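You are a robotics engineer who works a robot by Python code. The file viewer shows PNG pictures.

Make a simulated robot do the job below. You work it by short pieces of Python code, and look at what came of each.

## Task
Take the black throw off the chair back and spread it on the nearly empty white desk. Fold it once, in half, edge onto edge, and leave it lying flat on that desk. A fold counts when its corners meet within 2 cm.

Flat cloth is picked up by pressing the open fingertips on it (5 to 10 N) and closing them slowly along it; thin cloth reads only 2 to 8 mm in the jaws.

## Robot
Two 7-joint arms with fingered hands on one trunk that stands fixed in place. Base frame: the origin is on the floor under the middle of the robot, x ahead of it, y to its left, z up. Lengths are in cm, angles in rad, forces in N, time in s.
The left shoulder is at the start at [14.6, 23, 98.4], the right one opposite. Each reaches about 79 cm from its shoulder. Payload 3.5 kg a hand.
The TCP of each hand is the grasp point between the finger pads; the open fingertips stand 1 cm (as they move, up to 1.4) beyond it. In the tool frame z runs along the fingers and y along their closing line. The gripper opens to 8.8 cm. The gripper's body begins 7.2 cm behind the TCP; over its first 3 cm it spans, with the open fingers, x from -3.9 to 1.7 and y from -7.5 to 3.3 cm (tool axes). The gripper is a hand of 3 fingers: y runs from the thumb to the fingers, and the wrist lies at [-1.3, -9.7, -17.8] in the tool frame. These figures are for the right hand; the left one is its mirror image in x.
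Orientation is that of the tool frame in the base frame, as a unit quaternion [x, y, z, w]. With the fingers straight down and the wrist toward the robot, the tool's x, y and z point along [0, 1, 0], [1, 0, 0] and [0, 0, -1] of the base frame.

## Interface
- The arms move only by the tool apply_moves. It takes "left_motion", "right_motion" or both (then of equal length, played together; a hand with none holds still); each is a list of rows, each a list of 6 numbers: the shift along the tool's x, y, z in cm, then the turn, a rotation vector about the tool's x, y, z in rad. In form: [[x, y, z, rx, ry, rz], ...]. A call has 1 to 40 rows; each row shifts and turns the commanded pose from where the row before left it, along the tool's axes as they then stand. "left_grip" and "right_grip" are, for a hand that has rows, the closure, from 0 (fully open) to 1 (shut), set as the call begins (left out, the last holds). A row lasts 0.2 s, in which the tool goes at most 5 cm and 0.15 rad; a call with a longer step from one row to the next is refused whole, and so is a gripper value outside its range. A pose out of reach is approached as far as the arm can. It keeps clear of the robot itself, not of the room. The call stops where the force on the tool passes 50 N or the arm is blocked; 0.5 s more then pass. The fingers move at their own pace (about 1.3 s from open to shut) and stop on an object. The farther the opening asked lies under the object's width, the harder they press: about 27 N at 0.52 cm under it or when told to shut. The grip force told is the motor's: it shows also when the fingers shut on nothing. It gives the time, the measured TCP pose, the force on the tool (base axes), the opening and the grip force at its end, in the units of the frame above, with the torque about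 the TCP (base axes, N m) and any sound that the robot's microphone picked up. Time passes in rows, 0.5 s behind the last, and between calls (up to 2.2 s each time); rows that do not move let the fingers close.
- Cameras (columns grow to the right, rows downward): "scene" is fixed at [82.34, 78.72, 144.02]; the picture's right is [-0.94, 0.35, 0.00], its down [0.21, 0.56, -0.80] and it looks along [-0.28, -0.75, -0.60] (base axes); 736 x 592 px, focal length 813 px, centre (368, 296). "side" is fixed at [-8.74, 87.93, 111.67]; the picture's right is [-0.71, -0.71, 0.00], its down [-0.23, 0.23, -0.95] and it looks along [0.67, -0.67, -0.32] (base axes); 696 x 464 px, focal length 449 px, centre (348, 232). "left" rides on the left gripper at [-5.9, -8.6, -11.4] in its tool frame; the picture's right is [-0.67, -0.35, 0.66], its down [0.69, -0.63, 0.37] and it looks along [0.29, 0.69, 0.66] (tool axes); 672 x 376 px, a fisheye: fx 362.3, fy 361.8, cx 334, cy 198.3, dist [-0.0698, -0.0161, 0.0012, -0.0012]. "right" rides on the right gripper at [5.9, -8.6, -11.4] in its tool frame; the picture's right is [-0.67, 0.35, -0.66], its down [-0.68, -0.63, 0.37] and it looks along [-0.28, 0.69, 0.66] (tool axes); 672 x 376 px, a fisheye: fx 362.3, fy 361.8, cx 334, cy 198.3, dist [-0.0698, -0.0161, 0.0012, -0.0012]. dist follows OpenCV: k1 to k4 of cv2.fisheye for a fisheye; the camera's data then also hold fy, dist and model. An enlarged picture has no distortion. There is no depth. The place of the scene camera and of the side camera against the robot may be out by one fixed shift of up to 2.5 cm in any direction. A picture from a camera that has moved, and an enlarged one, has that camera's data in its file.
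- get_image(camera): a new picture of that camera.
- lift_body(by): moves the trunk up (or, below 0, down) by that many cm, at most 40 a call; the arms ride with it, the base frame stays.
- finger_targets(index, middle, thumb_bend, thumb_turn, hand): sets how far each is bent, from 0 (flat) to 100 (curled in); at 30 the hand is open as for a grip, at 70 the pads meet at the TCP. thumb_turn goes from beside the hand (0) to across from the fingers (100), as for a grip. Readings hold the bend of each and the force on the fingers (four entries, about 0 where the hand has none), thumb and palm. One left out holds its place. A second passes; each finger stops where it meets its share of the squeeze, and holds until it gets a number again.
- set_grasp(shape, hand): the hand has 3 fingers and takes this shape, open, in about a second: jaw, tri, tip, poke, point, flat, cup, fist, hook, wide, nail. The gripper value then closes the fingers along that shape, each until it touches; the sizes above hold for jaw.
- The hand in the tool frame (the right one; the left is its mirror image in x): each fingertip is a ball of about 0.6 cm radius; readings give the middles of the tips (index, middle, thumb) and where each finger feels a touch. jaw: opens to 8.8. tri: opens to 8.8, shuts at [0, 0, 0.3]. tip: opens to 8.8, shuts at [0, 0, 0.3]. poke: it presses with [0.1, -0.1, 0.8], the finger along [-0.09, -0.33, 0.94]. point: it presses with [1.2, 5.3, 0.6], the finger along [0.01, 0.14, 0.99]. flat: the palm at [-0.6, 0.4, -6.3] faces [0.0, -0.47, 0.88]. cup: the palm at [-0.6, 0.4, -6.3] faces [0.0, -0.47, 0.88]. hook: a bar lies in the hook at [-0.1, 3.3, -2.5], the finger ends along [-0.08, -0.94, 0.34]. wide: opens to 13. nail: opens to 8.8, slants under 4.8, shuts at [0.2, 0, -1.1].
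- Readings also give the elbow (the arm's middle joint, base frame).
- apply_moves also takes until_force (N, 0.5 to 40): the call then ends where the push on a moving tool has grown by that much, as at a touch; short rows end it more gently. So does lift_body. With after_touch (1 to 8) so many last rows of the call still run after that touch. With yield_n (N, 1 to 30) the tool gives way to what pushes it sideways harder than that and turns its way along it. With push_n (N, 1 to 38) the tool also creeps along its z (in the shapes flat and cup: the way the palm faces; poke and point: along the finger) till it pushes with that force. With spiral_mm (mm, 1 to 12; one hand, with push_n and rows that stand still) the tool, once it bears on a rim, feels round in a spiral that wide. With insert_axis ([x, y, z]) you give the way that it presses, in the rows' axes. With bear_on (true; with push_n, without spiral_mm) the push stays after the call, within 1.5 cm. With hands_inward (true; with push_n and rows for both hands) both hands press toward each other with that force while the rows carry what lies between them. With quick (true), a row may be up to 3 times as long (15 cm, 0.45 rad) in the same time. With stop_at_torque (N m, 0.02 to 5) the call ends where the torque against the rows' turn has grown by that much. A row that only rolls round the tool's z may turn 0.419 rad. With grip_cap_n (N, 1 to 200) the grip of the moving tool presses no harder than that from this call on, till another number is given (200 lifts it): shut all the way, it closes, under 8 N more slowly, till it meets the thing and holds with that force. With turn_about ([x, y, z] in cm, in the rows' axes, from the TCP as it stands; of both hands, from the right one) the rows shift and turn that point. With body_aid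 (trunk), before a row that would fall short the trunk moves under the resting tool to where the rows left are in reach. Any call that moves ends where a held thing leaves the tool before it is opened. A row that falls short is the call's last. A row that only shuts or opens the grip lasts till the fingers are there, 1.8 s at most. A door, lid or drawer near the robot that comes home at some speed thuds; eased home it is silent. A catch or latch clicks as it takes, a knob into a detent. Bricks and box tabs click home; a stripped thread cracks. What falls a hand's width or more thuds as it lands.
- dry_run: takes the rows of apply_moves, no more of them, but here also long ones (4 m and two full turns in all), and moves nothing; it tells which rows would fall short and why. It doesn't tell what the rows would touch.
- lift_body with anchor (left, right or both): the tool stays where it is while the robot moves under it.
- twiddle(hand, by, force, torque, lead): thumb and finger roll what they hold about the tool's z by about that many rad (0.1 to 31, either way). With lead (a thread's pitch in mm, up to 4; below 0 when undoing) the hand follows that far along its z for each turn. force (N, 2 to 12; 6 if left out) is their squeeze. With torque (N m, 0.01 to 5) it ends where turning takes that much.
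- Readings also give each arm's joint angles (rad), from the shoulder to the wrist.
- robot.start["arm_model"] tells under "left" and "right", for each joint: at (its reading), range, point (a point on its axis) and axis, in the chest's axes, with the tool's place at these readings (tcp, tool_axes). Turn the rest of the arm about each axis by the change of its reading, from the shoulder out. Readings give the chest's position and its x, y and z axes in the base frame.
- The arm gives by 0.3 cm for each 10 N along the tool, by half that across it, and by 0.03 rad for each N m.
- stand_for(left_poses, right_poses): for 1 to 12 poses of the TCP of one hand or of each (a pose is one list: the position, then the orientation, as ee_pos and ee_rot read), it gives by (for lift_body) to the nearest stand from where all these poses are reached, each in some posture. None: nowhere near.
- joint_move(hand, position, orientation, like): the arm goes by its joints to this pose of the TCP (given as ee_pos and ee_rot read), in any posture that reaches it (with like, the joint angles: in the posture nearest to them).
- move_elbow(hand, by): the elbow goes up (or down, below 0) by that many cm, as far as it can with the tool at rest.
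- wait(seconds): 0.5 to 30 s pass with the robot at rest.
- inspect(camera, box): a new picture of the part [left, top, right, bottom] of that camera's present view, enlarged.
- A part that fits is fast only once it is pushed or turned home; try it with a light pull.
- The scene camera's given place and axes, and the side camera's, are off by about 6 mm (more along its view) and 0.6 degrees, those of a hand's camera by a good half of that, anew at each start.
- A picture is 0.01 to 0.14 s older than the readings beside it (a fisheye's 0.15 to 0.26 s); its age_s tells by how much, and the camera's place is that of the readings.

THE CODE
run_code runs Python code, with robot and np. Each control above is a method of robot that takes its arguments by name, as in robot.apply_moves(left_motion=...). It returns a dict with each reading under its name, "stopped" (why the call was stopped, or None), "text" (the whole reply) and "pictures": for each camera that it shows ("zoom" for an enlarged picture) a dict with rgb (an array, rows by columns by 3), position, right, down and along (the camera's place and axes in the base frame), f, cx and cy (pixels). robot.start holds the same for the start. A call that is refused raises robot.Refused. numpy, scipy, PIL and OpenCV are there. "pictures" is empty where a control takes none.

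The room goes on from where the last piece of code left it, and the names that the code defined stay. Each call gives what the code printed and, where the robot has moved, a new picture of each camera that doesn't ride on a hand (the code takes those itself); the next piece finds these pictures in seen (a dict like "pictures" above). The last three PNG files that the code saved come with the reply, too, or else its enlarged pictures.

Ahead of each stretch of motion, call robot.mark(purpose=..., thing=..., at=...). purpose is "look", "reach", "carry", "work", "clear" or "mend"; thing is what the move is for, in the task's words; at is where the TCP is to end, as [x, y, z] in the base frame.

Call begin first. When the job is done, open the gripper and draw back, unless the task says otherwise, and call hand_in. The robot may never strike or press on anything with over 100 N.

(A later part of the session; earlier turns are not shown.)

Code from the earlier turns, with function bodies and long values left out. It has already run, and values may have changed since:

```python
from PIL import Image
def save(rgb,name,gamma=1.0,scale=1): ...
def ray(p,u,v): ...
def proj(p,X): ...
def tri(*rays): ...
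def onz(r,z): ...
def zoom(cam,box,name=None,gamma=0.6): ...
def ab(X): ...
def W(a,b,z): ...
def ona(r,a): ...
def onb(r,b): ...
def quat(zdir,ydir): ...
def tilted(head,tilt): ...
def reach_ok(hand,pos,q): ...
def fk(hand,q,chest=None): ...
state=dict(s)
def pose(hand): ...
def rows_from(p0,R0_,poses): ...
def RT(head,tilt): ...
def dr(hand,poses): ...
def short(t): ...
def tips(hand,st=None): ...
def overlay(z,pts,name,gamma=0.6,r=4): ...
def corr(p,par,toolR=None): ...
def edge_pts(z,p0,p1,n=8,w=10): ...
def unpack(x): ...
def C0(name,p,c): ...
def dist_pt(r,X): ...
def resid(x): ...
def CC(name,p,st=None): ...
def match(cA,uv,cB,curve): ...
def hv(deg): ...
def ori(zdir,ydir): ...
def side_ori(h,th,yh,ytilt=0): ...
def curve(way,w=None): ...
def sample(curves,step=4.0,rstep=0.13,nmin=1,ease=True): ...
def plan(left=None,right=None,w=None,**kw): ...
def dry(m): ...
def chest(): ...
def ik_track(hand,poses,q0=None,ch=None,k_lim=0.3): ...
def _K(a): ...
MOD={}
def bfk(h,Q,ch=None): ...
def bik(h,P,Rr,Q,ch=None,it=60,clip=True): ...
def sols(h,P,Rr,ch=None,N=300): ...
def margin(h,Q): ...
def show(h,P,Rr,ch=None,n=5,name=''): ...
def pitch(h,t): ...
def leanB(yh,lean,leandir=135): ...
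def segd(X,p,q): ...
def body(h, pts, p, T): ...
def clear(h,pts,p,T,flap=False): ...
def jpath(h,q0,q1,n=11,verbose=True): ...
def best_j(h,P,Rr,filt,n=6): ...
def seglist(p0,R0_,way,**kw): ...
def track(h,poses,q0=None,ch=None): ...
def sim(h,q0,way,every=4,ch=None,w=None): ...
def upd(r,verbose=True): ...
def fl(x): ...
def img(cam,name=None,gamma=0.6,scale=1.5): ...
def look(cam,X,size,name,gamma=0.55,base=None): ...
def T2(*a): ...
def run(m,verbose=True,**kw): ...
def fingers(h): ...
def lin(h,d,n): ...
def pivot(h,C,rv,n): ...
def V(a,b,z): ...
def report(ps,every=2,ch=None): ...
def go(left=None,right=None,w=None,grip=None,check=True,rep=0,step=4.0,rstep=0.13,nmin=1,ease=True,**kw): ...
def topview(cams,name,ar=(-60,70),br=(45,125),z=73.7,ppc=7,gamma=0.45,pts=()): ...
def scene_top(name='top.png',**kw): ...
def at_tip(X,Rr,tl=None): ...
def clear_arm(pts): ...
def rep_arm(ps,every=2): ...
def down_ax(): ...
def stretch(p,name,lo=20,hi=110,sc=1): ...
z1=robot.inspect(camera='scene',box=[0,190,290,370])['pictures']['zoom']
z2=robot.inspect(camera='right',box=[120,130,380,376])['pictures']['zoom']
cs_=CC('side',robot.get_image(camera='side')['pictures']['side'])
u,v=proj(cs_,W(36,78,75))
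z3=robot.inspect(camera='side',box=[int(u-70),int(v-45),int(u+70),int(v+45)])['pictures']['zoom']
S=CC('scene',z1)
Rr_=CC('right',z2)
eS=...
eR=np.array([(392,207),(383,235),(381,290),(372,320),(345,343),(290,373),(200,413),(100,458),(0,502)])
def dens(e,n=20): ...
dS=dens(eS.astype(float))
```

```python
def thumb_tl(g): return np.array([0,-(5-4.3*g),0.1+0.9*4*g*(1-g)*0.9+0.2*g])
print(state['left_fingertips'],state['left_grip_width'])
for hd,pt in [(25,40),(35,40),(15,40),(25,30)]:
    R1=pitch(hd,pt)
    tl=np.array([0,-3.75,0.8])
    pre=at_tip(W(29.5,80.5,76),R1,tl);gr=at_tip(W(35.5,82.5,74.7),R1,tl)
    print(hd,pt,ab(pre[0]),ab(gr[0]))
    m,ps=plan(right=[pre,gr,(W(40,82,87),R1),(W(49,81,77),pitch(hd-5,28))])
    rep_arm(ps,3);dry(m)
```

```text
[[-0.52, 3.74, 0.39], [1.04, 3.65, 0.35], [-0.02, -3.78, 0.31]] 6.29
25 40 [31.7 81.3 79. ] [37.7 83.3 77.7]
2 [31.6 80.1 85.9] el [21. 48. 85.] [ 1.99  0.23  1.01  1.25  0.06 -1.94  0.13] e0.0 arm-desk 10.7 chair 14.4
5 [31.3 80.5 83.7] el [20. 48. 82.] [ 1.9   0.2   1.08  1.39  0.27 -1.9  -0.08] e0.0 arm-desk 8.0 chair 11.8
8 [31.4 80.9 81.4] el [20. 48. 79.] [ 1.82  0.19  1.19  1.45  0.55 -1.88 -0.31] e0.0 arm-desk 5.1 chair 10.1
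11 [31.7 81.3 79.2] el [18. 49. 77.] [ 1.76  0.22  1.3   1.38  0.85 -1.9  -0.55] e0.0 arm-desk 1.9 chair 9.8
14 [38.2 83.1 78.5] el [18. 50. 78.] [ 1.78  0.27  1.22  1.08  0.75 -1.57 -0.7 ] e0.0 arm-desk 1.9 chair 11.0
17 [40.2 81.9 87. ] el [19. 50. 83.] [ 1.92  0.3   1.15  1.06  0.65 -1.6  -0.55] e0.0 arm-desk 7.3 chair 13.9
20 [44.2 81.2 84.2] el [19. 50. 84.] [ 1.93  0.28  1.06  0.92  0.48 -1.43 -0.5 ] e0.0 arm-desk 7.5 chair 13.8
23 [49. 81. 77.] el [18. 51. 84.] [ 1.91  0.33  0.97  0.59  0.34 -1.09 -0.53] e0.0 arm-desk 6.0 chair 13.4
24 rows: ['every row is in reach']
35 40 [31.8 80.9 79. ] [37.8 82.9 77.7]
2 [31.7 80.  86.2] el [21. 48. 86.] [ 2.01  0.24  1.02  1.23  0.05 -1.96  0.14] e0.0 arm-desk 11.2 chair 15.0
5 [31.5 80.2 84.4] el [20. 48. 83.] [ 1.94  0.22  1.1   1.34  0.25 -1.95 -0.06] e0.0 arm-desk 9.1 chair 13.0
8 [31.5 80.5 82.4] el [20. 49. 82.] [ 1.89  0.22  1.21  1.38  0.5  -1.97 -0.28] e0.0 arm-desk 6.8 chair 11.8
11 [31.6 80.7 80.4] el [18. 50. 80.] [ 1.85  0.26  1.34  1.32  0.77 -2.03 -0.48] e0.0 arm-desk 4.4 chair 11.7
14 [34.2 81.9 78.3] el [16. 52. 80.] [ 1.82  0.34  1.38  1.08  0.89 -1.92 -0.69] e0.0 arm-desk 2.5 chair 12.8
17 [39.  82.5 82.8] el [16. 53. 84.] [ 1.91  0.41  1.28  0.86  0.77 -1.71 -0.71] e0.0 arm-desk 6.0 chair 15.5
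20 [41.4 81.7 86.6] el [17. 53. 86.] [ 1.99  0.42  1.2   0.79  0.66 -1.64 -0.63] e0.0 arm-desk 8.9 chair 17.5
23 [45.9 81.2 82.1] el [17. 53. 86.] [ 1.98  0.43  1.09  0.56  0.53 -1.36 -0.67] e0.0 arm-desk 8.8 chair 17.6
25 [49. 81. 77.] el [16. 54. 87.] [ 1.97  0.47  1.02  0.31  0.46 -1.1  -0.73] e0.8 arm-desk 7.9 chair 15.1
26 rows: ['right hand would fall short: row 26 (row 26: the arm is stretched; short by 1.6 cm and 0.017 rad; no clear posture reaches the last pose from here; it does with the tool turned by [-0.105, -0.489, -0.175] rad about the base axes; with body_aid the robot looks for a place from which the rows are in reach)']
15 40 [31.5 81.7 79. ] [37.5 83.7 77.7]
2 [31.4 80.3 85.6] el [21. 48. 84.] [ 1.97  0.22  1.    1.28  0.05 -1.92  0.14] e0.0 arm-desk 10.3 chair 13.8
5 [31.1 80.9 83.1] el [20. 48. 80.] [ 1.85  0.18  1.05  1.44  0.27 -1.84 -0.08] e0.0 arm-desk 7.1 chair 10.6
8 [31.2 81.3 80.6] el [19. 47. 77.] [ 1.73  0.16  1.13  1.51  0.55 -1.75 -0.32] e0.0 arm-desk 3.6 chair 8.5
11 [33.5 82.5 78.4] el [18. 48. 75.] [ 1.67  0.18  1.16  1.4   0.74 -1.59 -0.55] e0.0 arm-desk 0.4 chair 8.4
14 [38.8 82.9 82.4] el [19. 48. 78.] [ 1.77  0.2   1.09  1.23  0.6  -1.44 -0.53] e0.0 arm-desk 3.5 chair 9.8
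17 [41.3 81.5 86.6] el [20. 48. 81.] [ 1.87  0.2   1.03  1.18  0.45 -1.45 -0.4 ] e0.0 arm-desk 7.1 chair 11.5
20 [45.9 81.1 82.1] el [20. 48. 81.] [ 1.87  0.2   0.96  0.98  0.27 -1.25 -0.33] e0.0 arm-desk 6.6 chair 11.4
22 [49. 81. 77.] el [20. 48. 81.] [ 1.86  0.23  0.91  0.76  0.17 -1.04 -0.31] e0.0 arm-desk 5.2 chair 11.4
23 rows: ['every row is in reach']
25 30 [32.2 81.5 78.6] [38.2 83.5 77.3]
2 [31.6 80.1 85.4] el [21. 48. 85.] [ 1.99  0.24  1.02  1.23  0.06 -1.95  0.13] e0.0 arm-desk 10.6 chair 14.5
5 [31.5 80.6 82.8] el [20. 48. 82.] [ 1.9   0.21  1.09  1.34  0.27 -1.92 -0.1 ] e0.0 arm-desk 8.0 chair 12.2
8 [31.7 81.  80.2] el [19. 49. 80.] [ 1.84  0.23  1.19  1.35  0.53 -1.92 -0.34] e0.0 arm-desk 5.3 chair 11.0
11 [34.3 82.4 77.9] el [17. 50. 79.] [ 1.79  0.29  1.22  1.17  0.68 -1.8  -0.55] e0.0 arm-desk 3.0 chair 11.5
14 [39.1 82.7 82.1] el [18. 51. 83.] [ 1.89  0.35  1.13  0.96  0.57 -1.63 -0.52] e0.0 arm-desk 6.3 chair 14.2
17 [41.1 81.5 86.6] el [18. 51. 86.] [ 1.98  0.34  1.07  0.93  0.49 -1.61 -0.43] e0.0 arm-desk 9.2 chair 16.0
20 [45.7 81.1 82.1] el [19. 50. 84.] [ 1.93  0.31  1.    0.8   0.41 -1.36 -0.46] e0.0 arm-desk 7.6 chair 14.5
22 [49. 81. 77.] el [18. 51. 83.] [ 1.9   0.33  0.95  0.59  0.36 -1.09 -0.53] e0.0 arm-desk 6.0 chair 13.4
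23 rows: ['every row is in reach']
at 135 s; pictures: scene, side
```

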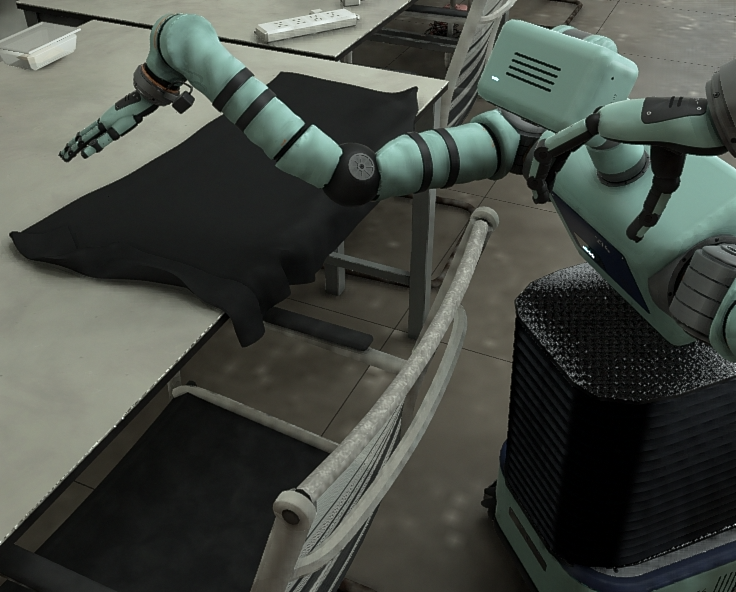

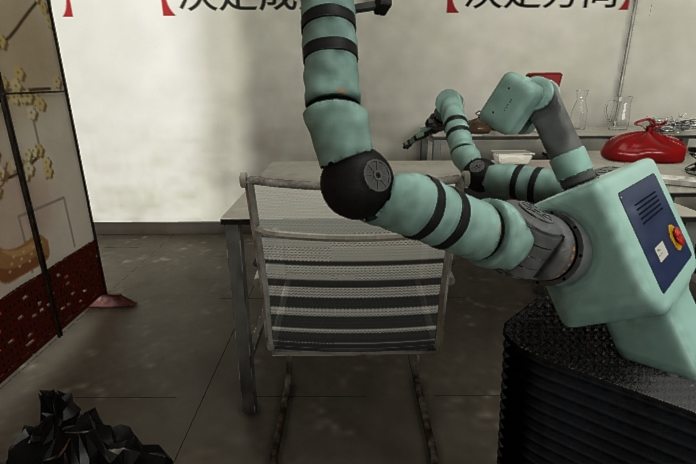

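```python
R1=pitch(28,36)
tl=np.array([0,-3.78,0.31])
gr=at_tip(W(35.5,82.5,74.7),R1,tl)
show('right',*gr,n=8)
show('right',*pose('right'),n=8)
show('right',W(-42,67,78),pitch(-90,10),n=8)
show('right',W(-3,93,75),pitch(-45,0),n=8)
```

```text
right [38.2 83.3 77.2] 190
    [ 1.51  0.61  0.45  0.95 -2.58  1.29  1.97] elb [ 45. -33.  76.] [ 8.5 55.2 75.5] m 0.28
    [ 1.59  0.48  0.72  0.96 -2.86  1.43  1.81] elb [ 46. -30.  76.] [11.6 53.7 76. ] m 0.0
    [ 1.48  0.98 -0.31  0.95 -1.77  0.84  2.26] elb [ 42. -41.  79.] [ 1.2 58.7 79.5] m 0.74
    [ 1.6   1.14 -0.77  0.96 -1.28  0.62  2.25] elb [ 42. -43.  83.] [-0.6 59.7 83.5] m 0.76
    [ 1.84  1.23 -1.33  0.97 -0.58  0.45  1.97] elb [ 42. -43.  88.] [-0.8 60.  88.2] m 0.93
    [ 2.13  1.22 -1.92  0.97  0.27  0.44  1.44] elb [ 43. -42.  93.] [ 0.6 59.4 92.6] m 0.65
    [2.38 0.55 2.57 0.95 1.88 1.31 0.9 ] elb [ 48. -26.  95.] [15.9 52.4 95.2] m 0.0
    [ 2.38  1.08 -2.57  0.95  1.01  0.64  0.99] elb [ 44. -38.  97.] [ 4.4 57.9 96.6] m 0.0
    [ 1.52  0.59  0.49  0.95  1.26 -1.31 -0.46] elb [ 45. -32.  76.] [ 9.  54.9 75.5] m 0.92
    [ 1.46  0.74  0.17  0.95  1.48 -1.13 -0.42] elb [ 44. -36.  76.] [ 5.3 56.7 76.2] m 0.91
    [ 1.48  0.96 -0.28  0.95  1.79 -0.86 -0.43] elb [ 43. -40.  79.] [ 1.5 58.6 79.2] m 0.91
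    [ 1.58  1.11 -0.69  0.96  2.11 -0.65 -0.54] elb [ 42. -42.  83.] [-0.4 59.6 82.8] m 0.75
    [ 1.72  1.2  -1.06  0.96  2.47 -0.51 -0.74] elb [ 42. -43.  86.] [-1. 60. 86.] m 0.4
    [ 2.06  1.24 -1.78  0.97 -2.86 -0.42 -1.36] elb [ 42. -42.  92.] [ 0.1 59.6 91.6] m 0.0
    [ 2.26  1.17 -2.24  0.96 -2.21 -0.51 -1.7 ] elb [ 43. -40.  95.] [ 2.2 58.8 94.7] m 0.33
    [ 2.38  1.08 -2.57  0.95 -1.8  -0.64 -1.82] elb [ 44. -38.  97.] [ 4.4 57.8 96.6] m 0.0
 right [32.  79.7 87.8] 145
    [1.87 0.57 0.33 1.06 2.31 2.21 2.39] elb [ 49. -29.  85.] [14.1 54.6 85. ] m 0.56
    [1.93 0.44 0.58 1.07 2.05 2.17 2.27] elb [ 49. -25.  86.] [17.  52.4 85.5] m 0.7
    [2.26 0.19 1.36 1.08 1.51 1.73 2.15] elb [ 48. -17.  93.] [22.3 45.9 92.6] m 0.59
    [ 2.16  1.19 -1.15  1.08 -2.39  1.62 -3.  ] elb [ 43. -40.  95.] [ 1.8 58.7 95.3] m 0.0
    [ 2.17  1.2  -1.17  1.08 -2.37  1.61 -3.  ] elb [ 43. -40.  96.] [ 1.8 58.7 95.5] m 0.0
    [ 2.49  1.22 -1.8   1.08 -1.92  1.32 -2.85] elb [ 41. -39. 101.] [  1.2  57.  100.8] m 0.15
    [ 2.76  1.11 -2.38  1.07 -1.44  1.05 -2.82] elb [ 40. -36. 105.] [  2.7  54.2 105.4] m 0.18
    [2.83 0.44 2.57 1.07 0.58 0.89 2.55] elb [ 43. -20. 107.] [ 15.8  44.5 107.2] m 0.0
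    [ 1.86  0.6   0.28  1.06  0.8  -2.21  0.86] elb [ 48. -29.  85.] [13.4 55.1 85. ] m 0.65
    [ 1.91  0.47  0.52  1.06  0.51 -2.18  0.69] elb [ 49. -26.  85.] [16.4 52.9 85.3] m 0.68
    [ 1.84  0.82 -0.1   1.06  1.17 -2.13  1.03] elb [ 47. -34.  86.] [ 8.9 57.6 86.4] m 0.73
    [ 1.88  0.96 -0.38  1.06  1.37 -2.01  1.09] elb [ 46. -37.  88.] [ 6.1 58.6 88.5] m 0.86
    [ 1.95  1.06 -0.64  1.07  1.51 -1.88  1.12] elb [ 45. -39.  91.] [ 4.1 59.1 90.7] m 0.98
    [ 2.28  0.18  1.39  1.08 -0.61 -1.7   0.05] elb [ 48. -16.  93.] [22.4 45.7 93. ] m 0.59
    [ 2.4   1.23 -1.61  1.08  1.89 -1.41  1.06] elb [ 42. -40.  99.] [ 1.2 57.6 99.3] m 0.57
    [ 2.83  0.44  2.57  1.07 -2.1  -0.89 -0.12] elb [ 43. -20. 107.] [ 15.8  44.5 107.2] m 0.0
 right [-42.  67.  78.] 126
    [0.31 0.91 1.75 1.79 2.35 2.36 2.35] elb [ 14. -49.  70.] [-24.7  44.8  69.6] m 0.5
    [0.66 0.97 1.81 1.79 2.06 2.32 2.04] elb [ 23. -49.  70.] [-18.7  50.8  70.3] m 0.54
    [1.24 1.1  1.84 1.78 1.83 1.98 1.79] elb [ 34. -48.  78.] [-10.2  57.8  77.7] m 0.73
    [-0.76  0.86  1.48  1.8  -2.73  1.62 -2.67] elb [ -5. -47.  86.] [-36.3  29.6  86.2] m 0.13
    [2.12 1.24 1.72 1.76 1.73 1.32 1.63] elb [ 38. -46.  94.] [-5.3 59.3 93.9] m 0.75
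    [-1.15  0.91  1.39  1.79 -2.41  1.23 -2.31] elb [ -5. -45.  96.] [-35.3  28.6  95.9] m 0.0
    [2.37 1.26 1.66 1.76 1.72 1.13 1.6 ] elb [ 37. -45.  98.] [-5.6 58.1 98.3] m 0.59
    [2.97 1.26 1.5  1.76 1.73 0.7  1.51] elb [ 32. -44. 107.] [ -8.6  53.2 106.8] m 0.0
    [ 0.47  0.94  1.78  1.79  0.83 -2.37  0.82] elb [ 18. -49.  70.] [-21.9  47.7  69.5] m 0.49
    [ 0.68  0.98  1.81  1.79  0.61 -2.32  0.59] elb [ 23. -49.  70.] [-18.3  51.1  70.5] m 0.55
    [ 1.    1.05  1.84  1.78  0.24 -2.14  0.2 ] elb [ 30. -49.  74.] [-13.2  55.5  74. ] m 0.72
    [-0.56  0.85  1.53  1.8   1.35 -1.81  1.39] elb [ -3. -47.  81.] [-35.6  31.3  81.5] m 0.59
    [ 1.81  1.2   1.78  1.77 -0.48 -1.55 -0.56] elb [ 38. -46.  88.] [-5.9 59.9 88.2] m 0.75
    [-1.15  0.91  1.39  1.79  1.41 -1.23  1.52] elb [ -5. -45.  96.] [-35.3  28.6  95.9] m 0.0
    [-1.15  0.91  1.39  1.79  1.41 -1.23  1.52] elb [ -5. -45.  96.] [-35.3  28.6  95.9] m 0.0
    [ 2.97  1.27  1.5   1.76 -1.05 -0.7  -1.27] elb [ 32. -44. 107.] [ -8.6  53.2 106.8] m 0.0
 right [-3. 93. 75.] 194
    [1.32 0.99 0.75 1.03 2.55 1.91 2.53] elb [ 39. -44.  78.] [-4.1 58.7 78. ] m 0.31
    [1.51 0.86 1.02 1.04 2.21 1.86 2.33] elb [ 42. -41.  79.] [ 1.  58.6 79. ] m 0.66
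    [ 1.1   1.6  -0.3   1.01 -2.4   1.42 -3.  ] elb [ 30. -52.  88.] [-15.6  57.4  87.6] m 0.0
    [ 1.71  1.76 -1.28  1.04 -1.98  1.15 -2.84] elb [ 29. -51.  93.] [-15.5  56.8  93. ] m 0.16
    [-0.56  2.25  0.46  0.84 -1.25  0.87 -2.9 ] elb [ 32. -47.  97.] [-11.3  55.8  97.1] m 0.1
    [-0.48  2.33  0.21  0.85 -0.98  0.79 -2.95] elb [ 32. -46.  98.] [-9.8 55.6 98.2] m 0.05
    [-0.5   2.54 -0.28  0.85 -0.17  0.69  3.  ] elb [ 36. -43.  99.] [-4.9 55.4 99.4] m 0.0
    [2.65 1.1  2.57 1.02 0.44 0.61 2.62] elb [ 40. -40. 102.] [  0.1  56.5 102.1] m 0.0
    [ 1.31  1.01  0.73  1.03  0.66 -1.9   0.63] elb [ 38. -45.  78.] [-4.5 58.7 78. ] m 0.96
    [ 1.14  1.22  0.4   1.01  1.05 -1.81  0.83] elb [ 34. -49.  80.] [-10.3  58.4  79.8] m 0.98
    [ 1.88  0.75  1.5   1.04 -0.48 -1.55 -0.07] elb [ 46. -36.  85.] [ 7.4 58.1 85.3] m 1.01
    [ 1.34  1.71 -0.77  1.03  1.71 -1.26  0.95] elb [ 29. -51.  91.] [-15.8  57.1  90.8] m 0.86
    [-1.15  2.15  1.48  0.82  1.9  -1.09  0.84] elb [ 30. -49.  94.] [-13.6  56.2  93.7] m 0.0
    [-0.62  2.22  0.6   0.84  2.26 -0.91  0.74] elb [ 31. -48.  97.] [-11.9  55.9  96.5] m 0.34
    [ 2.44  0.91  2.24  1.03 -1.64 -0.86 -0.41] elb [ 44. -36.  99.] [ 5.4 56.9 98.6] m 0.33
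    [ 2.64  1.1   2.57  1.02 -2.39 -0.61 -0.21] elb [ 40. -40. 102.] [  0.2  56.5 102.1] m 0.0
at 135 s; pictures: none, as the robot has not moved
```

```python
R1=pitch(28,36)
tl=np.array([0,-3.78,0.31])
pre=at_tip(W(30.0,80.3,75.8),R1,tl)
robot.mark(purpose='reach',thing='black throw',at=fl(pre[0]))
upd(robot.set_grasp(shape='jaw',hand='right'),False)
upd(robot.move_elbow(hand='right',by=7))
m,ps=plan(right=[pre]);rep_arm(ps,3)
r=go(right=[pre],grip=0.28)
fingers('right')
c1=img('right',scale=1.6)
```

```text
stopped: None t 136.4
left [ 58.5  10.6 112.5] F [0.0, 0.1, -0.7] w 6.29 gf 0.0 q [ 2.49  1.72 -0.72  1.44  2.87 -2.21  0.77] elb [ 54.7 -14.8 100.6]
right [32.  79.6 87.8] F [-0.1, 0.1, -0.1] w 8.33 gf 0.1 q [ 2.28  0.18  1.39  1.1  -0.6  -1.72  0.04] elb [22.2 45.6 93.5]
['right hand out of reach, approached as far as the arm can: row 1']
2 [32.2 80.1 84.9] el [23. 45. 90.] [ 2.21  0.12  1.48  1.3  -0.31 -1.67 -0.33] e0.0 arm-desk 15.5 chair 13.0
5 [32.5 80.7 81.2] el [22. 46. 88.] [ 2.15  0.15  1.65  1.38  0.09 -1.76 -0.73] e0.0 arm-desk 11.3 chair 14.0
8 [32.7 81.1 78.3] el [20. 49. 87.] [ 2.1   0.25  1.81  1.28  0.37 -1.91 -0.95] e0.0 arm-desk 7.9 chair 12.9
stopped: None t 138.6
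left [ 58.3  10.5 112.4] F [-0.4, -0.8, -0.3] w 6.29 gf 0.0 q [ 2.5   1.71 -0.72  1.43  2.87 -2.22  0.78] elb [ 54.5 -14.5 100.6]
right [32.8 81.2 78.4] F [-0.3, 0.0, -0.9] w 6.35 gf 0.1 q [ 2.08  0.23  1.76  1.31  0.42 -1.95 -0.89] elb [20.5 48.6 86.2]
["right joints allow a turn about the tool's z of: [0.524, -0.873]"]
right tips [array([36. , 81.7, 80.4]), array([35.6, 83. , 80.4]), array([29.9, 80.3, 75.8])] ff [0.1, 0.1, 0.0, 0.1, 0.0, 0.1] bend [41.0, 41.0, 41.0, 99.0]
at 139 s; pictures: scene, side, right.png
```

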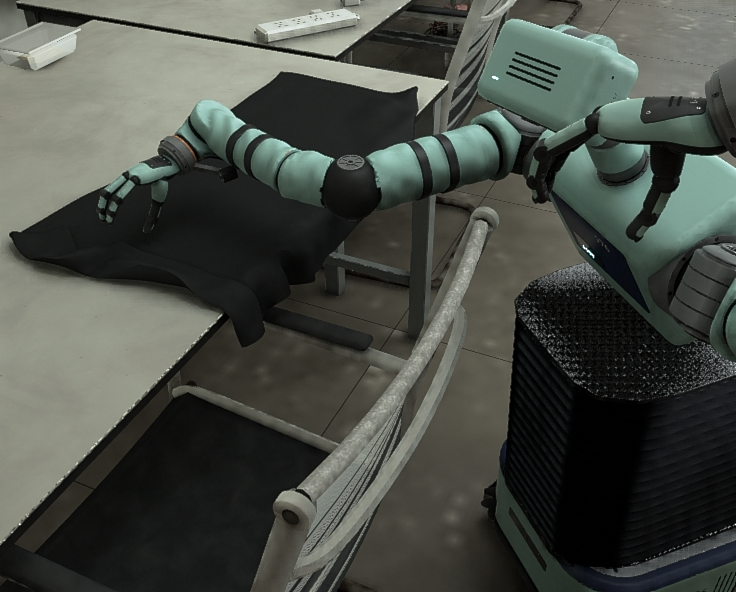

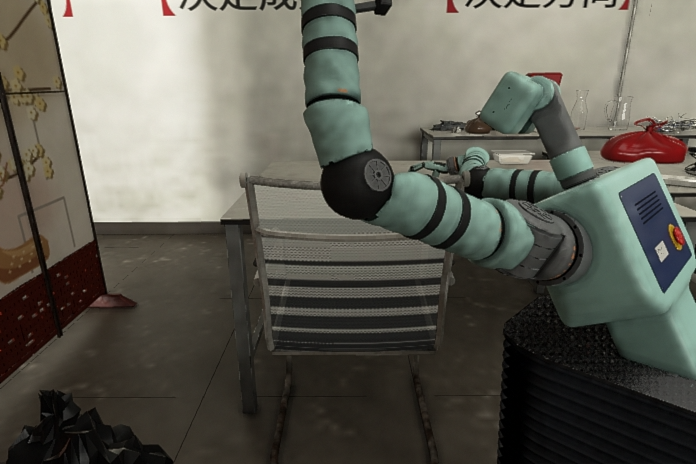

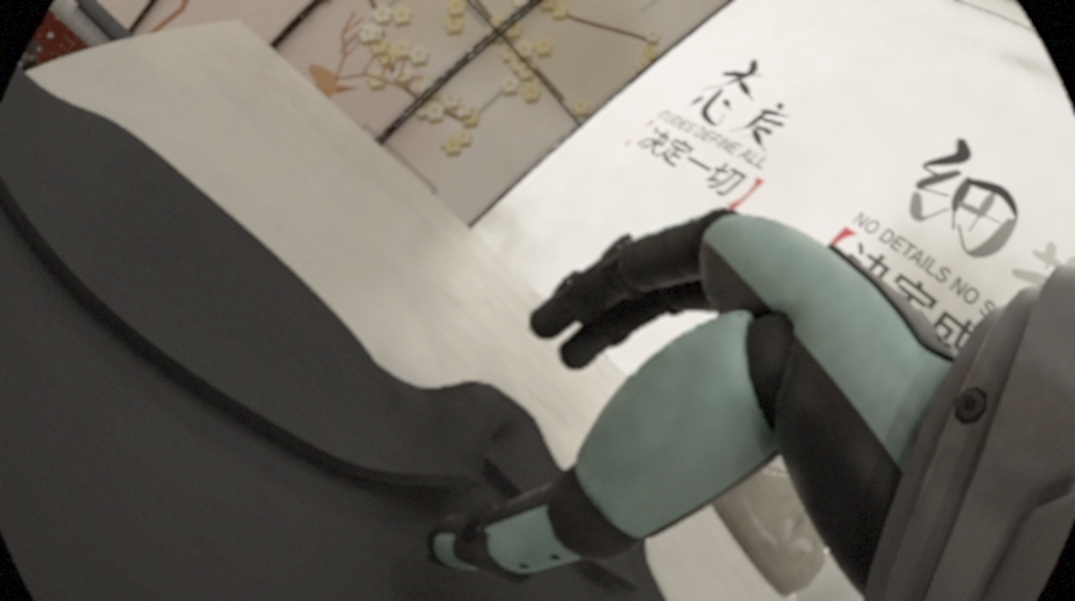

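```python
z2=robot.inspect(camera='right',box=[170,200,400,376])['pictures']['zoom'];stretch(z2,'b.png',5,50,1.3)
Z=CC('right',z2)
for P in [W(33.5,77,74.5),W(33.6,79.9,74.9),W(33.7,81.9,75.4),W(34.1,83.2,75.5),W(35,84,75.5),W(37.9,85.4,76.2),W(33,93.4,75.4),tips('right')[2]]:
    print(ab(P),(proj(Z,P)*1.3).round(0))
print(ab(Z['position']))
```

```text
[33.5 77.  74.5] [161. 305.]
[33.6 79.9 74.9] [359. 378.]
[33.7 81.9 75.4] [484. 409.]
[34.1 83.2 75.5] [541. 420.]
[35.  84.  75.5] [560. 400.]
[37.9 85.4 76.2] [597. 300.]
[33.  93.4 75.4] [887. 668.]
[29.9 80.3 75.8] [473. 573.]
[21.6 71.3 82.4]
at 139 s; pictures: b.png
```

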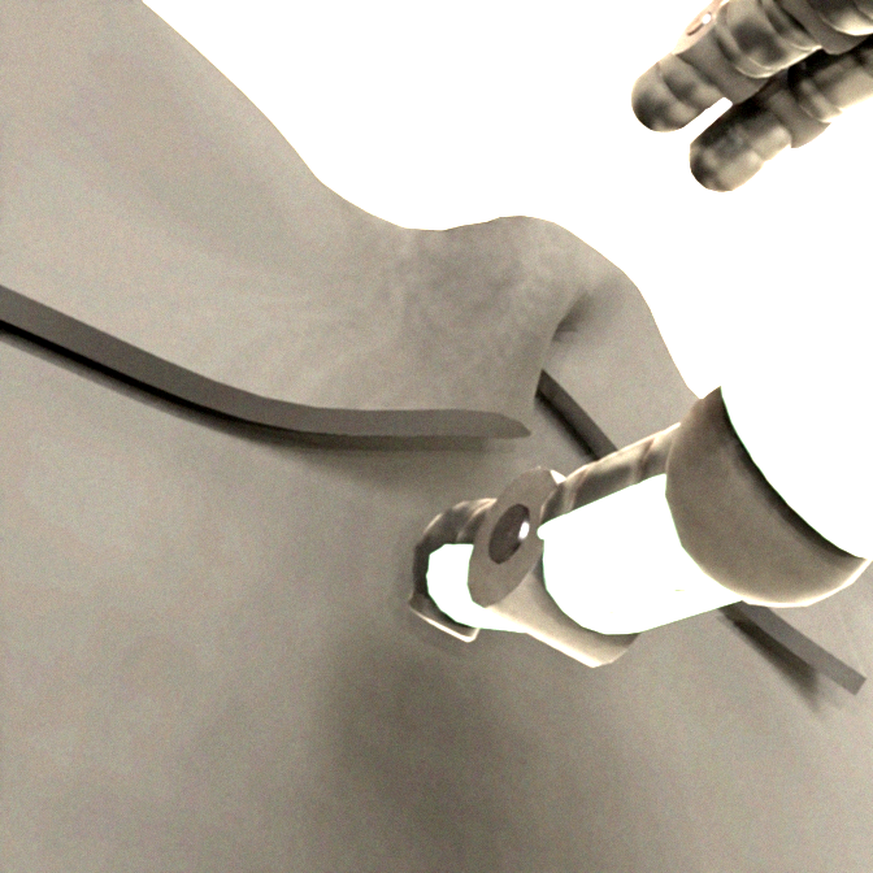

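```python
eZ=np.array([(0,287),(100,331),(200,376),(300,402),(380,410),(450,408),(500,413),(522,424),(530,380),(548,345)])/1.3
dR=dens(eR.astype(float))
for p in eZ:
    r2=ray(Z,*p);res=[(tri(ray(Rr_,*q),r2),q) for q in dR]
    errs=np.array([np.max(x[0][1]) for x in res]);i=errs.argmin()
    res2=[(tri(ray(S,*q),r2),q) for q in dS];errs2=np.array([np.max(x[0][1]) for x in res2]);j=errs2.argmin()
    print((p*1.3).round(0),res[i][1].round(0),ab(res[i][0][0]),errs[i].round(2),'| scene',ab(res2[j][0][0]),errs2[j].round(2))
print('A',T2(ray(Z,866/1.3,678/1.3),ray(Rr_,558,272)),T2(ray(Z,866/1.3,678/1.3),ray(S,172,154)))
```

```text
[  0. 287.] [135. 442.] [33.4 75.4 73.7] 0.01 | scene [33.  75.3 74.1] 0.01
[100. 331.] [180. 422.] [33.5 76.8 73.8] 0.01 | scene [33.1 76.5 74.2] 0.02
[200. 376.] [227. 401.] [33.5 78.2 73.9] 0.03 | scene [33.  77.8 74.2] 0.03
[300. 402.] [268. 383.] [33.5 79.5 74.2] 0.02 | scene [33.1 79.2 74.4] 0.01
[380. 410.] [301. 367.] [33.6 80.5 74.6] 0.02 | scene [33.3 80.3 74.8] 0.03
[450. 408.] [331. 350.] [33.6 81.4 75.2] 0.01 | scene [33.6 81.4 75.2] 0.02
[500. 413.] [353. 336.] [33.8 82.4 75.4] 0.0 | scene [33.8 82.3 75.4] 0.0
[522. 424.] [365. 326.] [34.  82.9 75.3] 0.0 | scene [33.8 82.7 75.5] 0.01
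[530. 380.] [361. 329.] [33.9 82.3 76.1] 0.0 | scene [34.5 82.7 75.8] 0.01
[548. 345.] [363. 328.] [33.9 82.  76.7] 0.0 | scene [35.5 83.3 76. ] 0.01
A (array([33. , 93.6, 74.9]), [0.15, 0.15]) (array([33. , 93.5, 75.2]), [0.28, 0.28])
at 139 s; pictures: none, as the robot has not moved
```

```python
tl=np.array(state['right_fingertips'][2])
w1=at_tip(W(32.3,81.7,74.5),R1,tl);w2=at_tip(W(36.2,83.2,74.5),R1,tl)
robot.mark(purpose='reach',thing='black throw',at=fl(w2[0]))
r=go(right=[w1,w2],step=1.2,until_force=4)
fingers('right')
z2=robot.inspect(camera='right',box=[170,150,400,376])['pictures']['zoom'];stretch(z2,'b.png',5,50,1.2)
z1=robot.inspect(camera='scene',box=[0,150,290,370])['pictures']['zoom'];stretch(z1,'a.png',5,70,1.3)
```

```text
stopped: None t 141.9
left [ 58.3  10.5 112.4] F [-0.6, -0.5, -0.2] w 6.29 gf 0.1 q [ 2.5   1.71 -0.72  1.43  2.87 -2.22  0.78] elb [ 54.5 -14.5 100.6]
right [39.3 84.1 77. ] F [-0.7, 0.6, 0.2] w 6.35 gf 0.0 q [ 1.99  0.33  1.62  0.9   0.37 -1.56 -0.94] elb [18.1 51.3 84.6]
["right joints allow a turn about the tool's z of: [0.873, -0.349]"]
right tips [array([42.5, 84.5, 79. ]), array([42.1, 85.9, 79.1]), array([36.4, 83.2, 74.5])] ff [0.0, 0.0, 0.0, 0.0, 0.0, 0.1] bend [41.0, 41.0, 41.0, 99.0]
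at 142 s; pictures: scene, side, b.png, a.png
```

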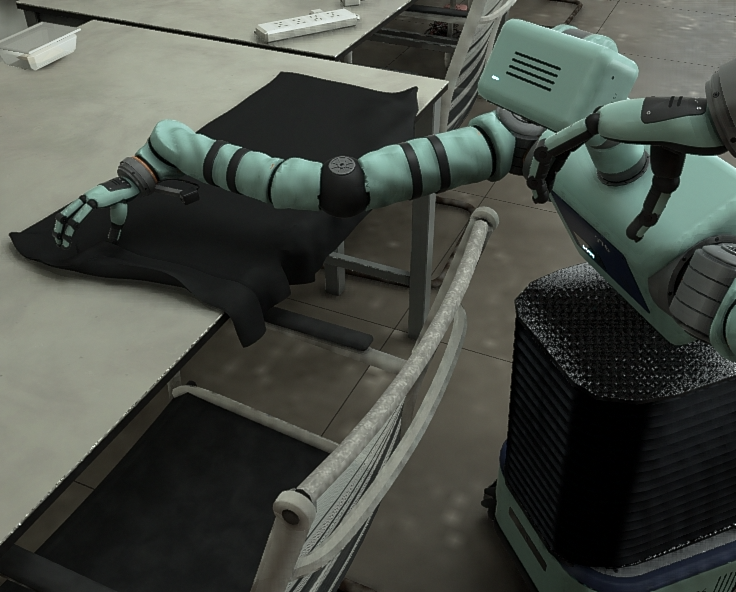

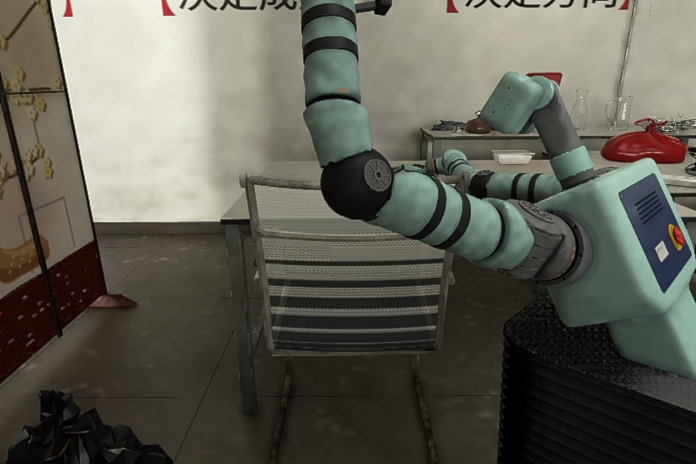

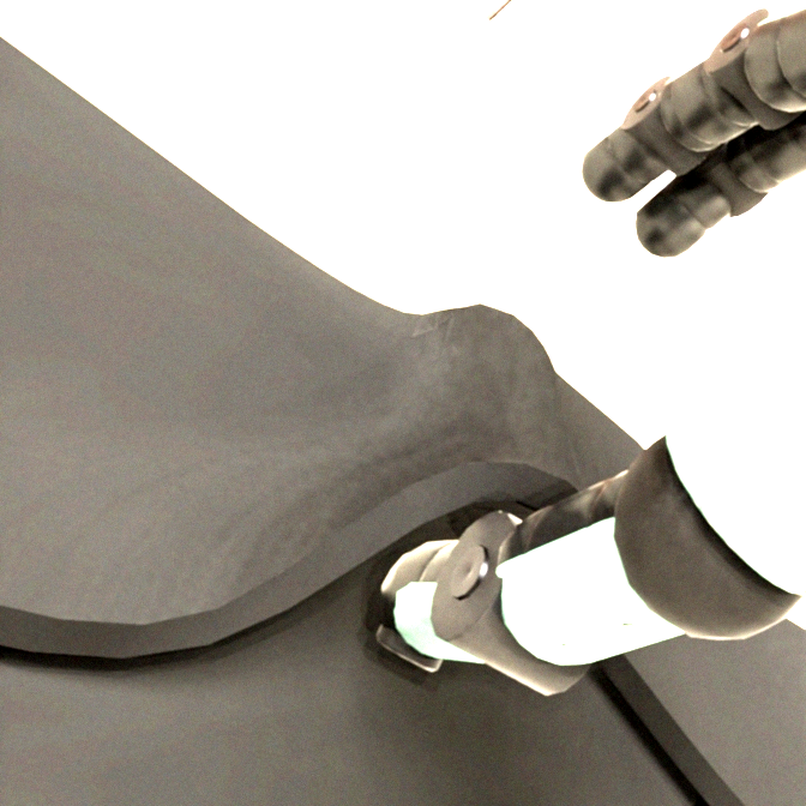

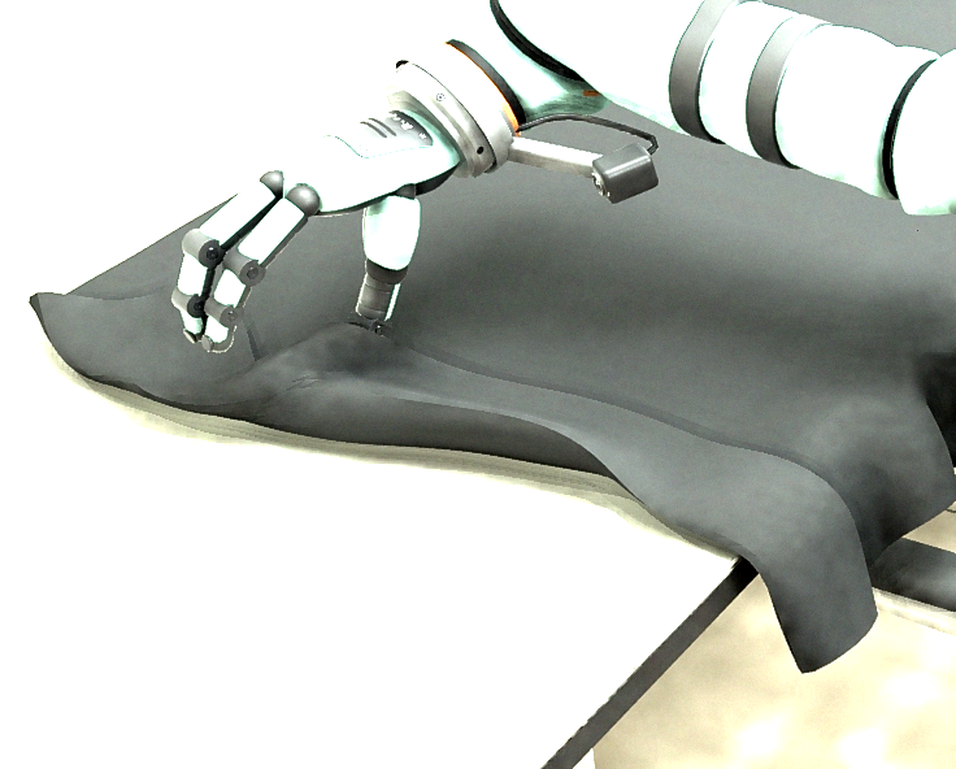

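```python
robot.mark(purpose='work',thing='black throw',at=fl(W(43,82.5,85)))
r=robot.apply_moves(right_motion=[[0]*6],right_grip=1.0);upd(r)
fingers('right')
z2=robot.inspect(camera='right',box=[200,100,450,350])['pictures']['zoom'];stretch(z2,'b.png',5,60,1.0)
```

```text
stopped: None t 144.4
left [ 58.4  10.5 112.4] F [0.3, -0.4, -0.7] w 6.29 gf 0.1 q [ 2.5   1.71 -0.72  1.43  2.87 -2.22  0.78] elb [ 54.5 -14.5 100.6]
right [39.3 84.1 77. ] F [0.0, -0.8, -0.9] w 0.02 gf 0.1 q [ 1.99  0.33  1.62  0.9   0.37 -1.56 -0.94] elb [18.  50.9 84.5]
["right joints allow a turn about the tool's z of: [0.873, -0.349]"]
right tips [array([39.9, 83.9, 77.1]), array([39.5, 85.1, 76.8]), array([38.7, 83.9, 76.1])] ff [0.1, 0.0, 0.0, 0.1, 0.1, 0.0] bend [69.0, 70.0, 70.0, 100.0]
at 145 s; pictures: scene, side, b.png
```

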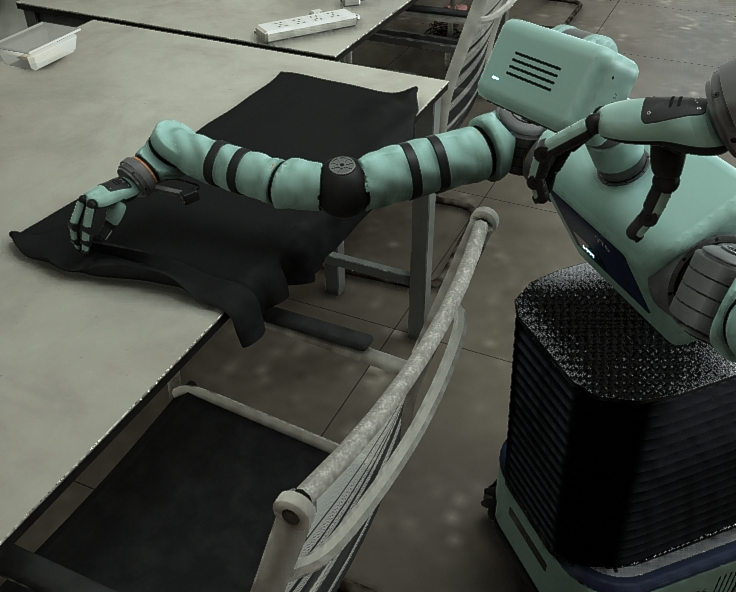

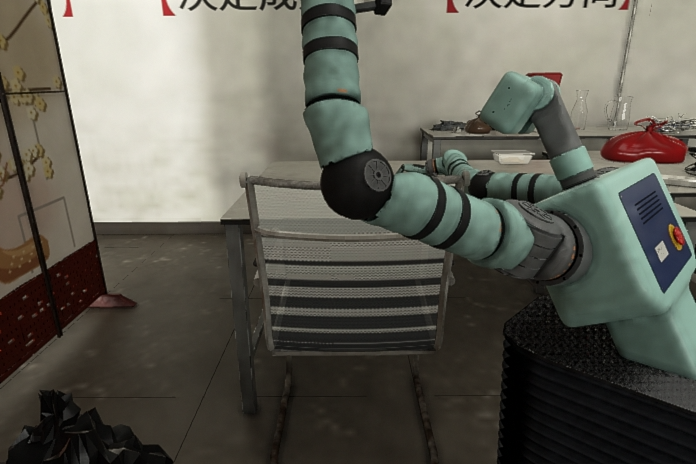

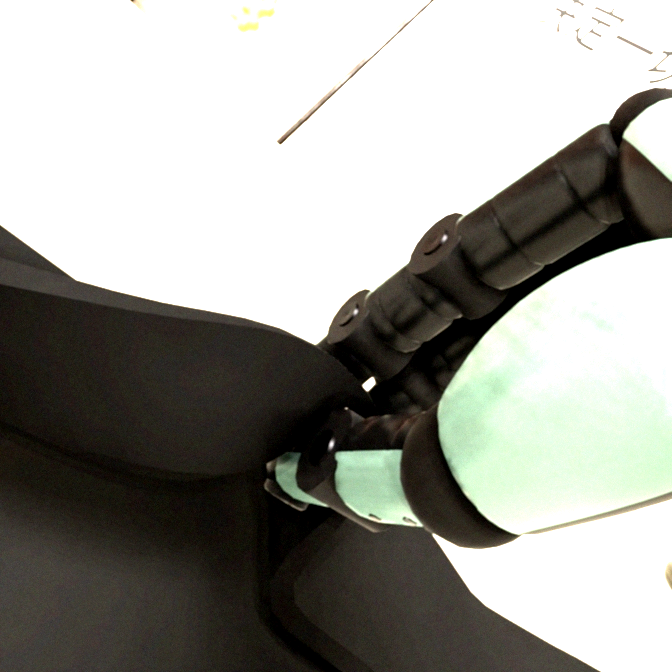

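```python
r=robot.apply_moves(right_motion=[[0]*6]);upd(r);fingers('right')
if state['right_grip_force']>10:
    r=go(right=[(W(40.5,83.5,82),R1),(W(44,82,87),pitch(22,30))],step=1.8)
    fingers('right')
z1=robot.inspect(camera='scene',box=[0,130,330,370])['pictures']['zoom'];stretch(z1,'a.png',5,70,1.3)
c1=img('right',scale=1.5)
```

```text
stopped: None t 145.7
left [ 58.4  10.4 112.4] F [-0.8, -0.9, -0.3] w 6.29 gf 0.0 q [ 2.5   1.71 -0.72  1.43  2.87 -2.22  0.78] elb [ 54.5 -14.5 100.6]
right [39.3 84.1 77. ] F [-0.1, 0.4, 0.1] w 0.02 gf 26.9 q [ 1.99  0.33  1.62  0.9   0.37 -1.56 -0.94] elb [18.  50.9 84.5]
["right joints allow a turn about the tool's z of: [0.873, -0.349]"]
right tips [array([39.7, 83.7, 76.9]), array([39.4, 85.2, 76.9]), array([38.8, 83.9, 76.4])] ff [0.1, 0.1, 0.0, 0.0, 0.0, 0.1] bend [71.0, 70.0, 70.0, 100.0]
stopped: None t 147.7
left [ 58.4  10.4 112.3] F [0.4, -0.8, 0.1] w 6.29 gf 0.1 q [ 2.5   1.71 -0.72  1.43  2.87 -2.22  0.78] elb [ 54.7 -14.5 100.8]
right [43.9 82.1 87. ] F [0.3, -0.3, -0.7] w 0.02 gf 27.0 q [ 2.17  0.3   1.45  0.82  0.08 -1.43 -0.65] elb [20.  49.4 90. ]
["right joints allow a turn about the tool's z of: [0.698, -0.349]"]
right tips [array([44.4, 81.7, 86.9]), array([44. , 83.4, 86.7]), array([43.6, 81.9, 86.5])] ff [0.1, 0.0, 0.0, 0.0, 0.0, 0.0] bend [70.0, 71.0, 71.0, 100.0]
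at 149 s; pictures: scene, side, a.png, right.png
```

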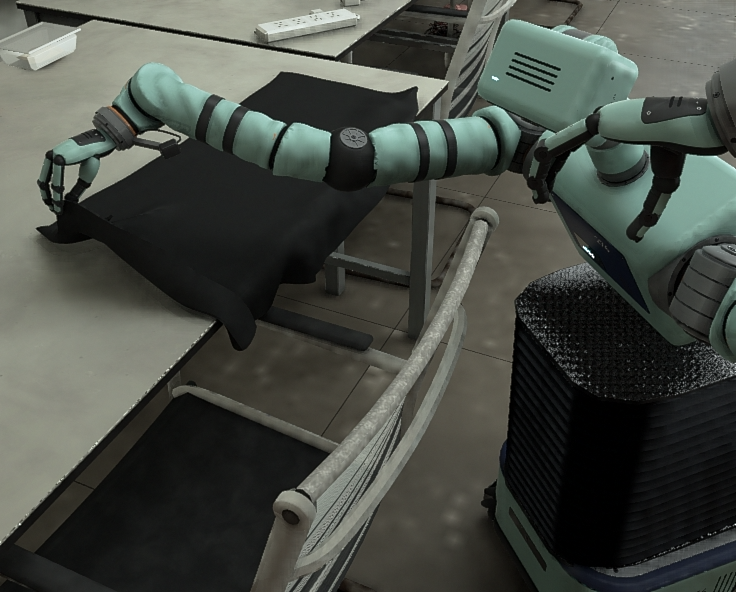

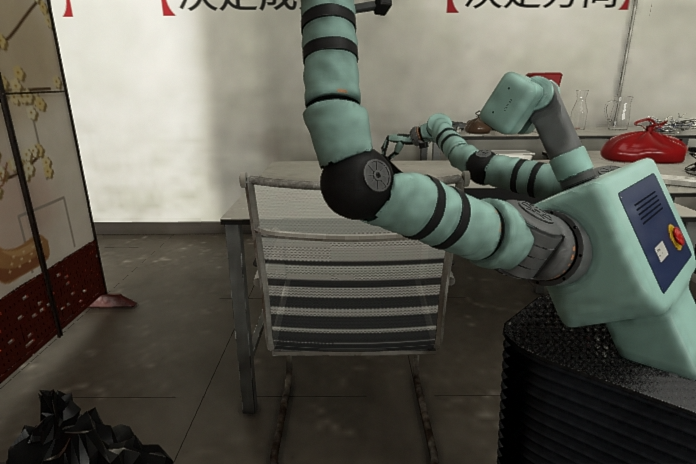

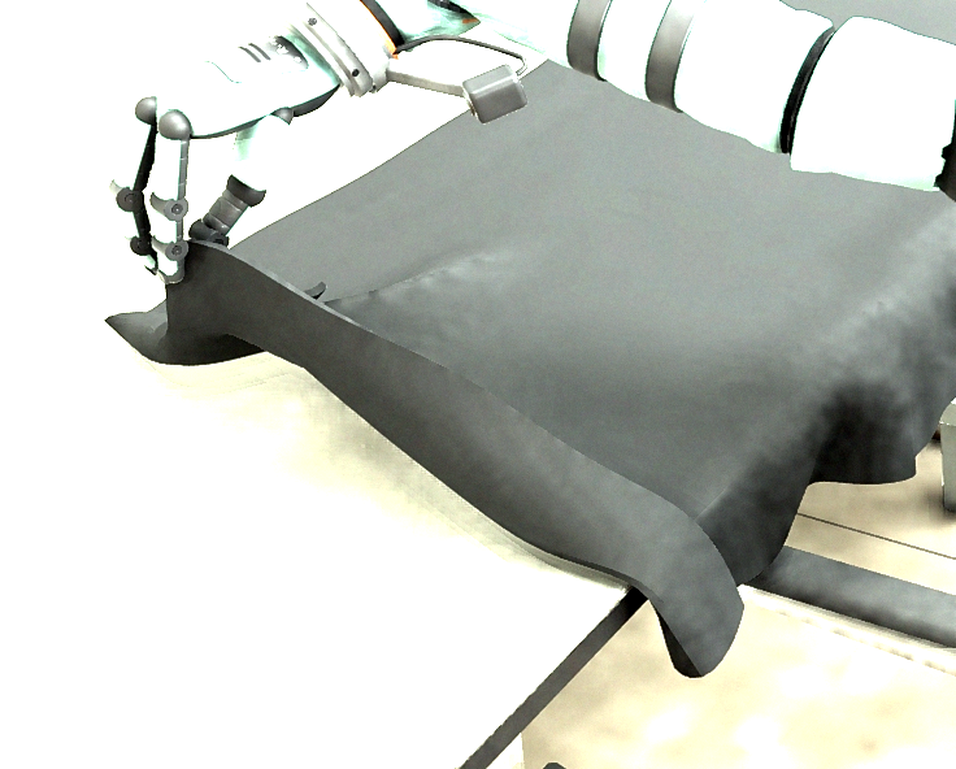

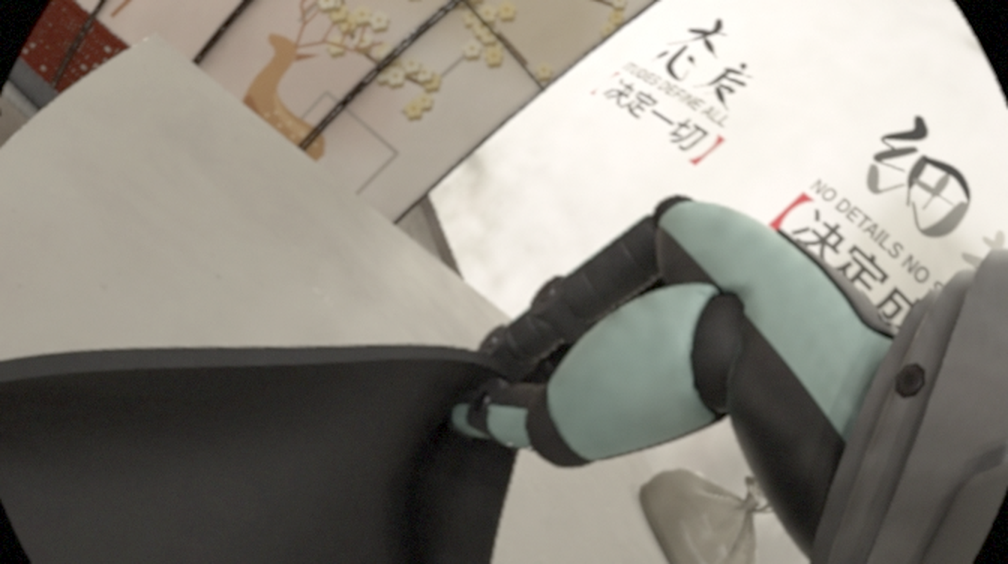

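```python
R2=pitch(14,26)
robot.mark(purpose='work',thing='black throw',at=fl(W(48.5,78,78)))
m,ps=plan(right=[(W(47.5,79.5,83.5),pitch(18,28)),(W(48.5,78,78),R2)],step=1.6);rep_arm(ps,3)
r=go(right=[(W(47.5,79.5,83.5),pitch(18,28)),(W(48.5,78,78),R2)],step=1.6)
z1=robot.inspect(camera='scene',box=[0,130,330,370])['pictures']['zoom'];stretch(z1,'a.png',5,70,1.3)
c1=img('right',scale=1.5)
cs=scene_top('top.png')
```

```text
2 [46.8 80.1 84.7] el [22. 48. 88.] [ 2.13  0.21  1.4   0.83  0.   -1.31 -0.6 ] e0.0 arm-desk 12.1 chair 15.7
5 [48.3 78.5 80.6] el [23. 45. 86.] [ 2.06  0.11  1.38  0.91 -0.05 -1.23 -0.56] e0.0 arm-desk 9.8 chair 12.5
7 [48.5 78.  78. ] el [23. 44. 84.] [ 2.02  0.06  1.37  0.95 -0.06 -1.19 -0.56] e0.0 arm-desk 8.1 chair 11.1
stopped: None t 151.2
left [ 58.3  10.4 112.3] F [-0.6, -0.8, -1.0] w 6.29 gf 0.0 q [ 2.5   1.71 -0.72  1.43  2.87 -2.22  0.78] elb [ 54.7 -14.5 100.8]
right [48.5 78.  77.8] F [-0.4, -0.4, -0.1] w 0.02 gf 27.0 q [ 2.04  0.04  1.4   1.   -0.07 -1.22 -0.57] elb [23.4 43.8 84.3]
["right joints allow a turn about the tool's z of: [0.175, -0.524]"]
at 152 s; pictures: scene, side, a.png, right.png, top.png
```

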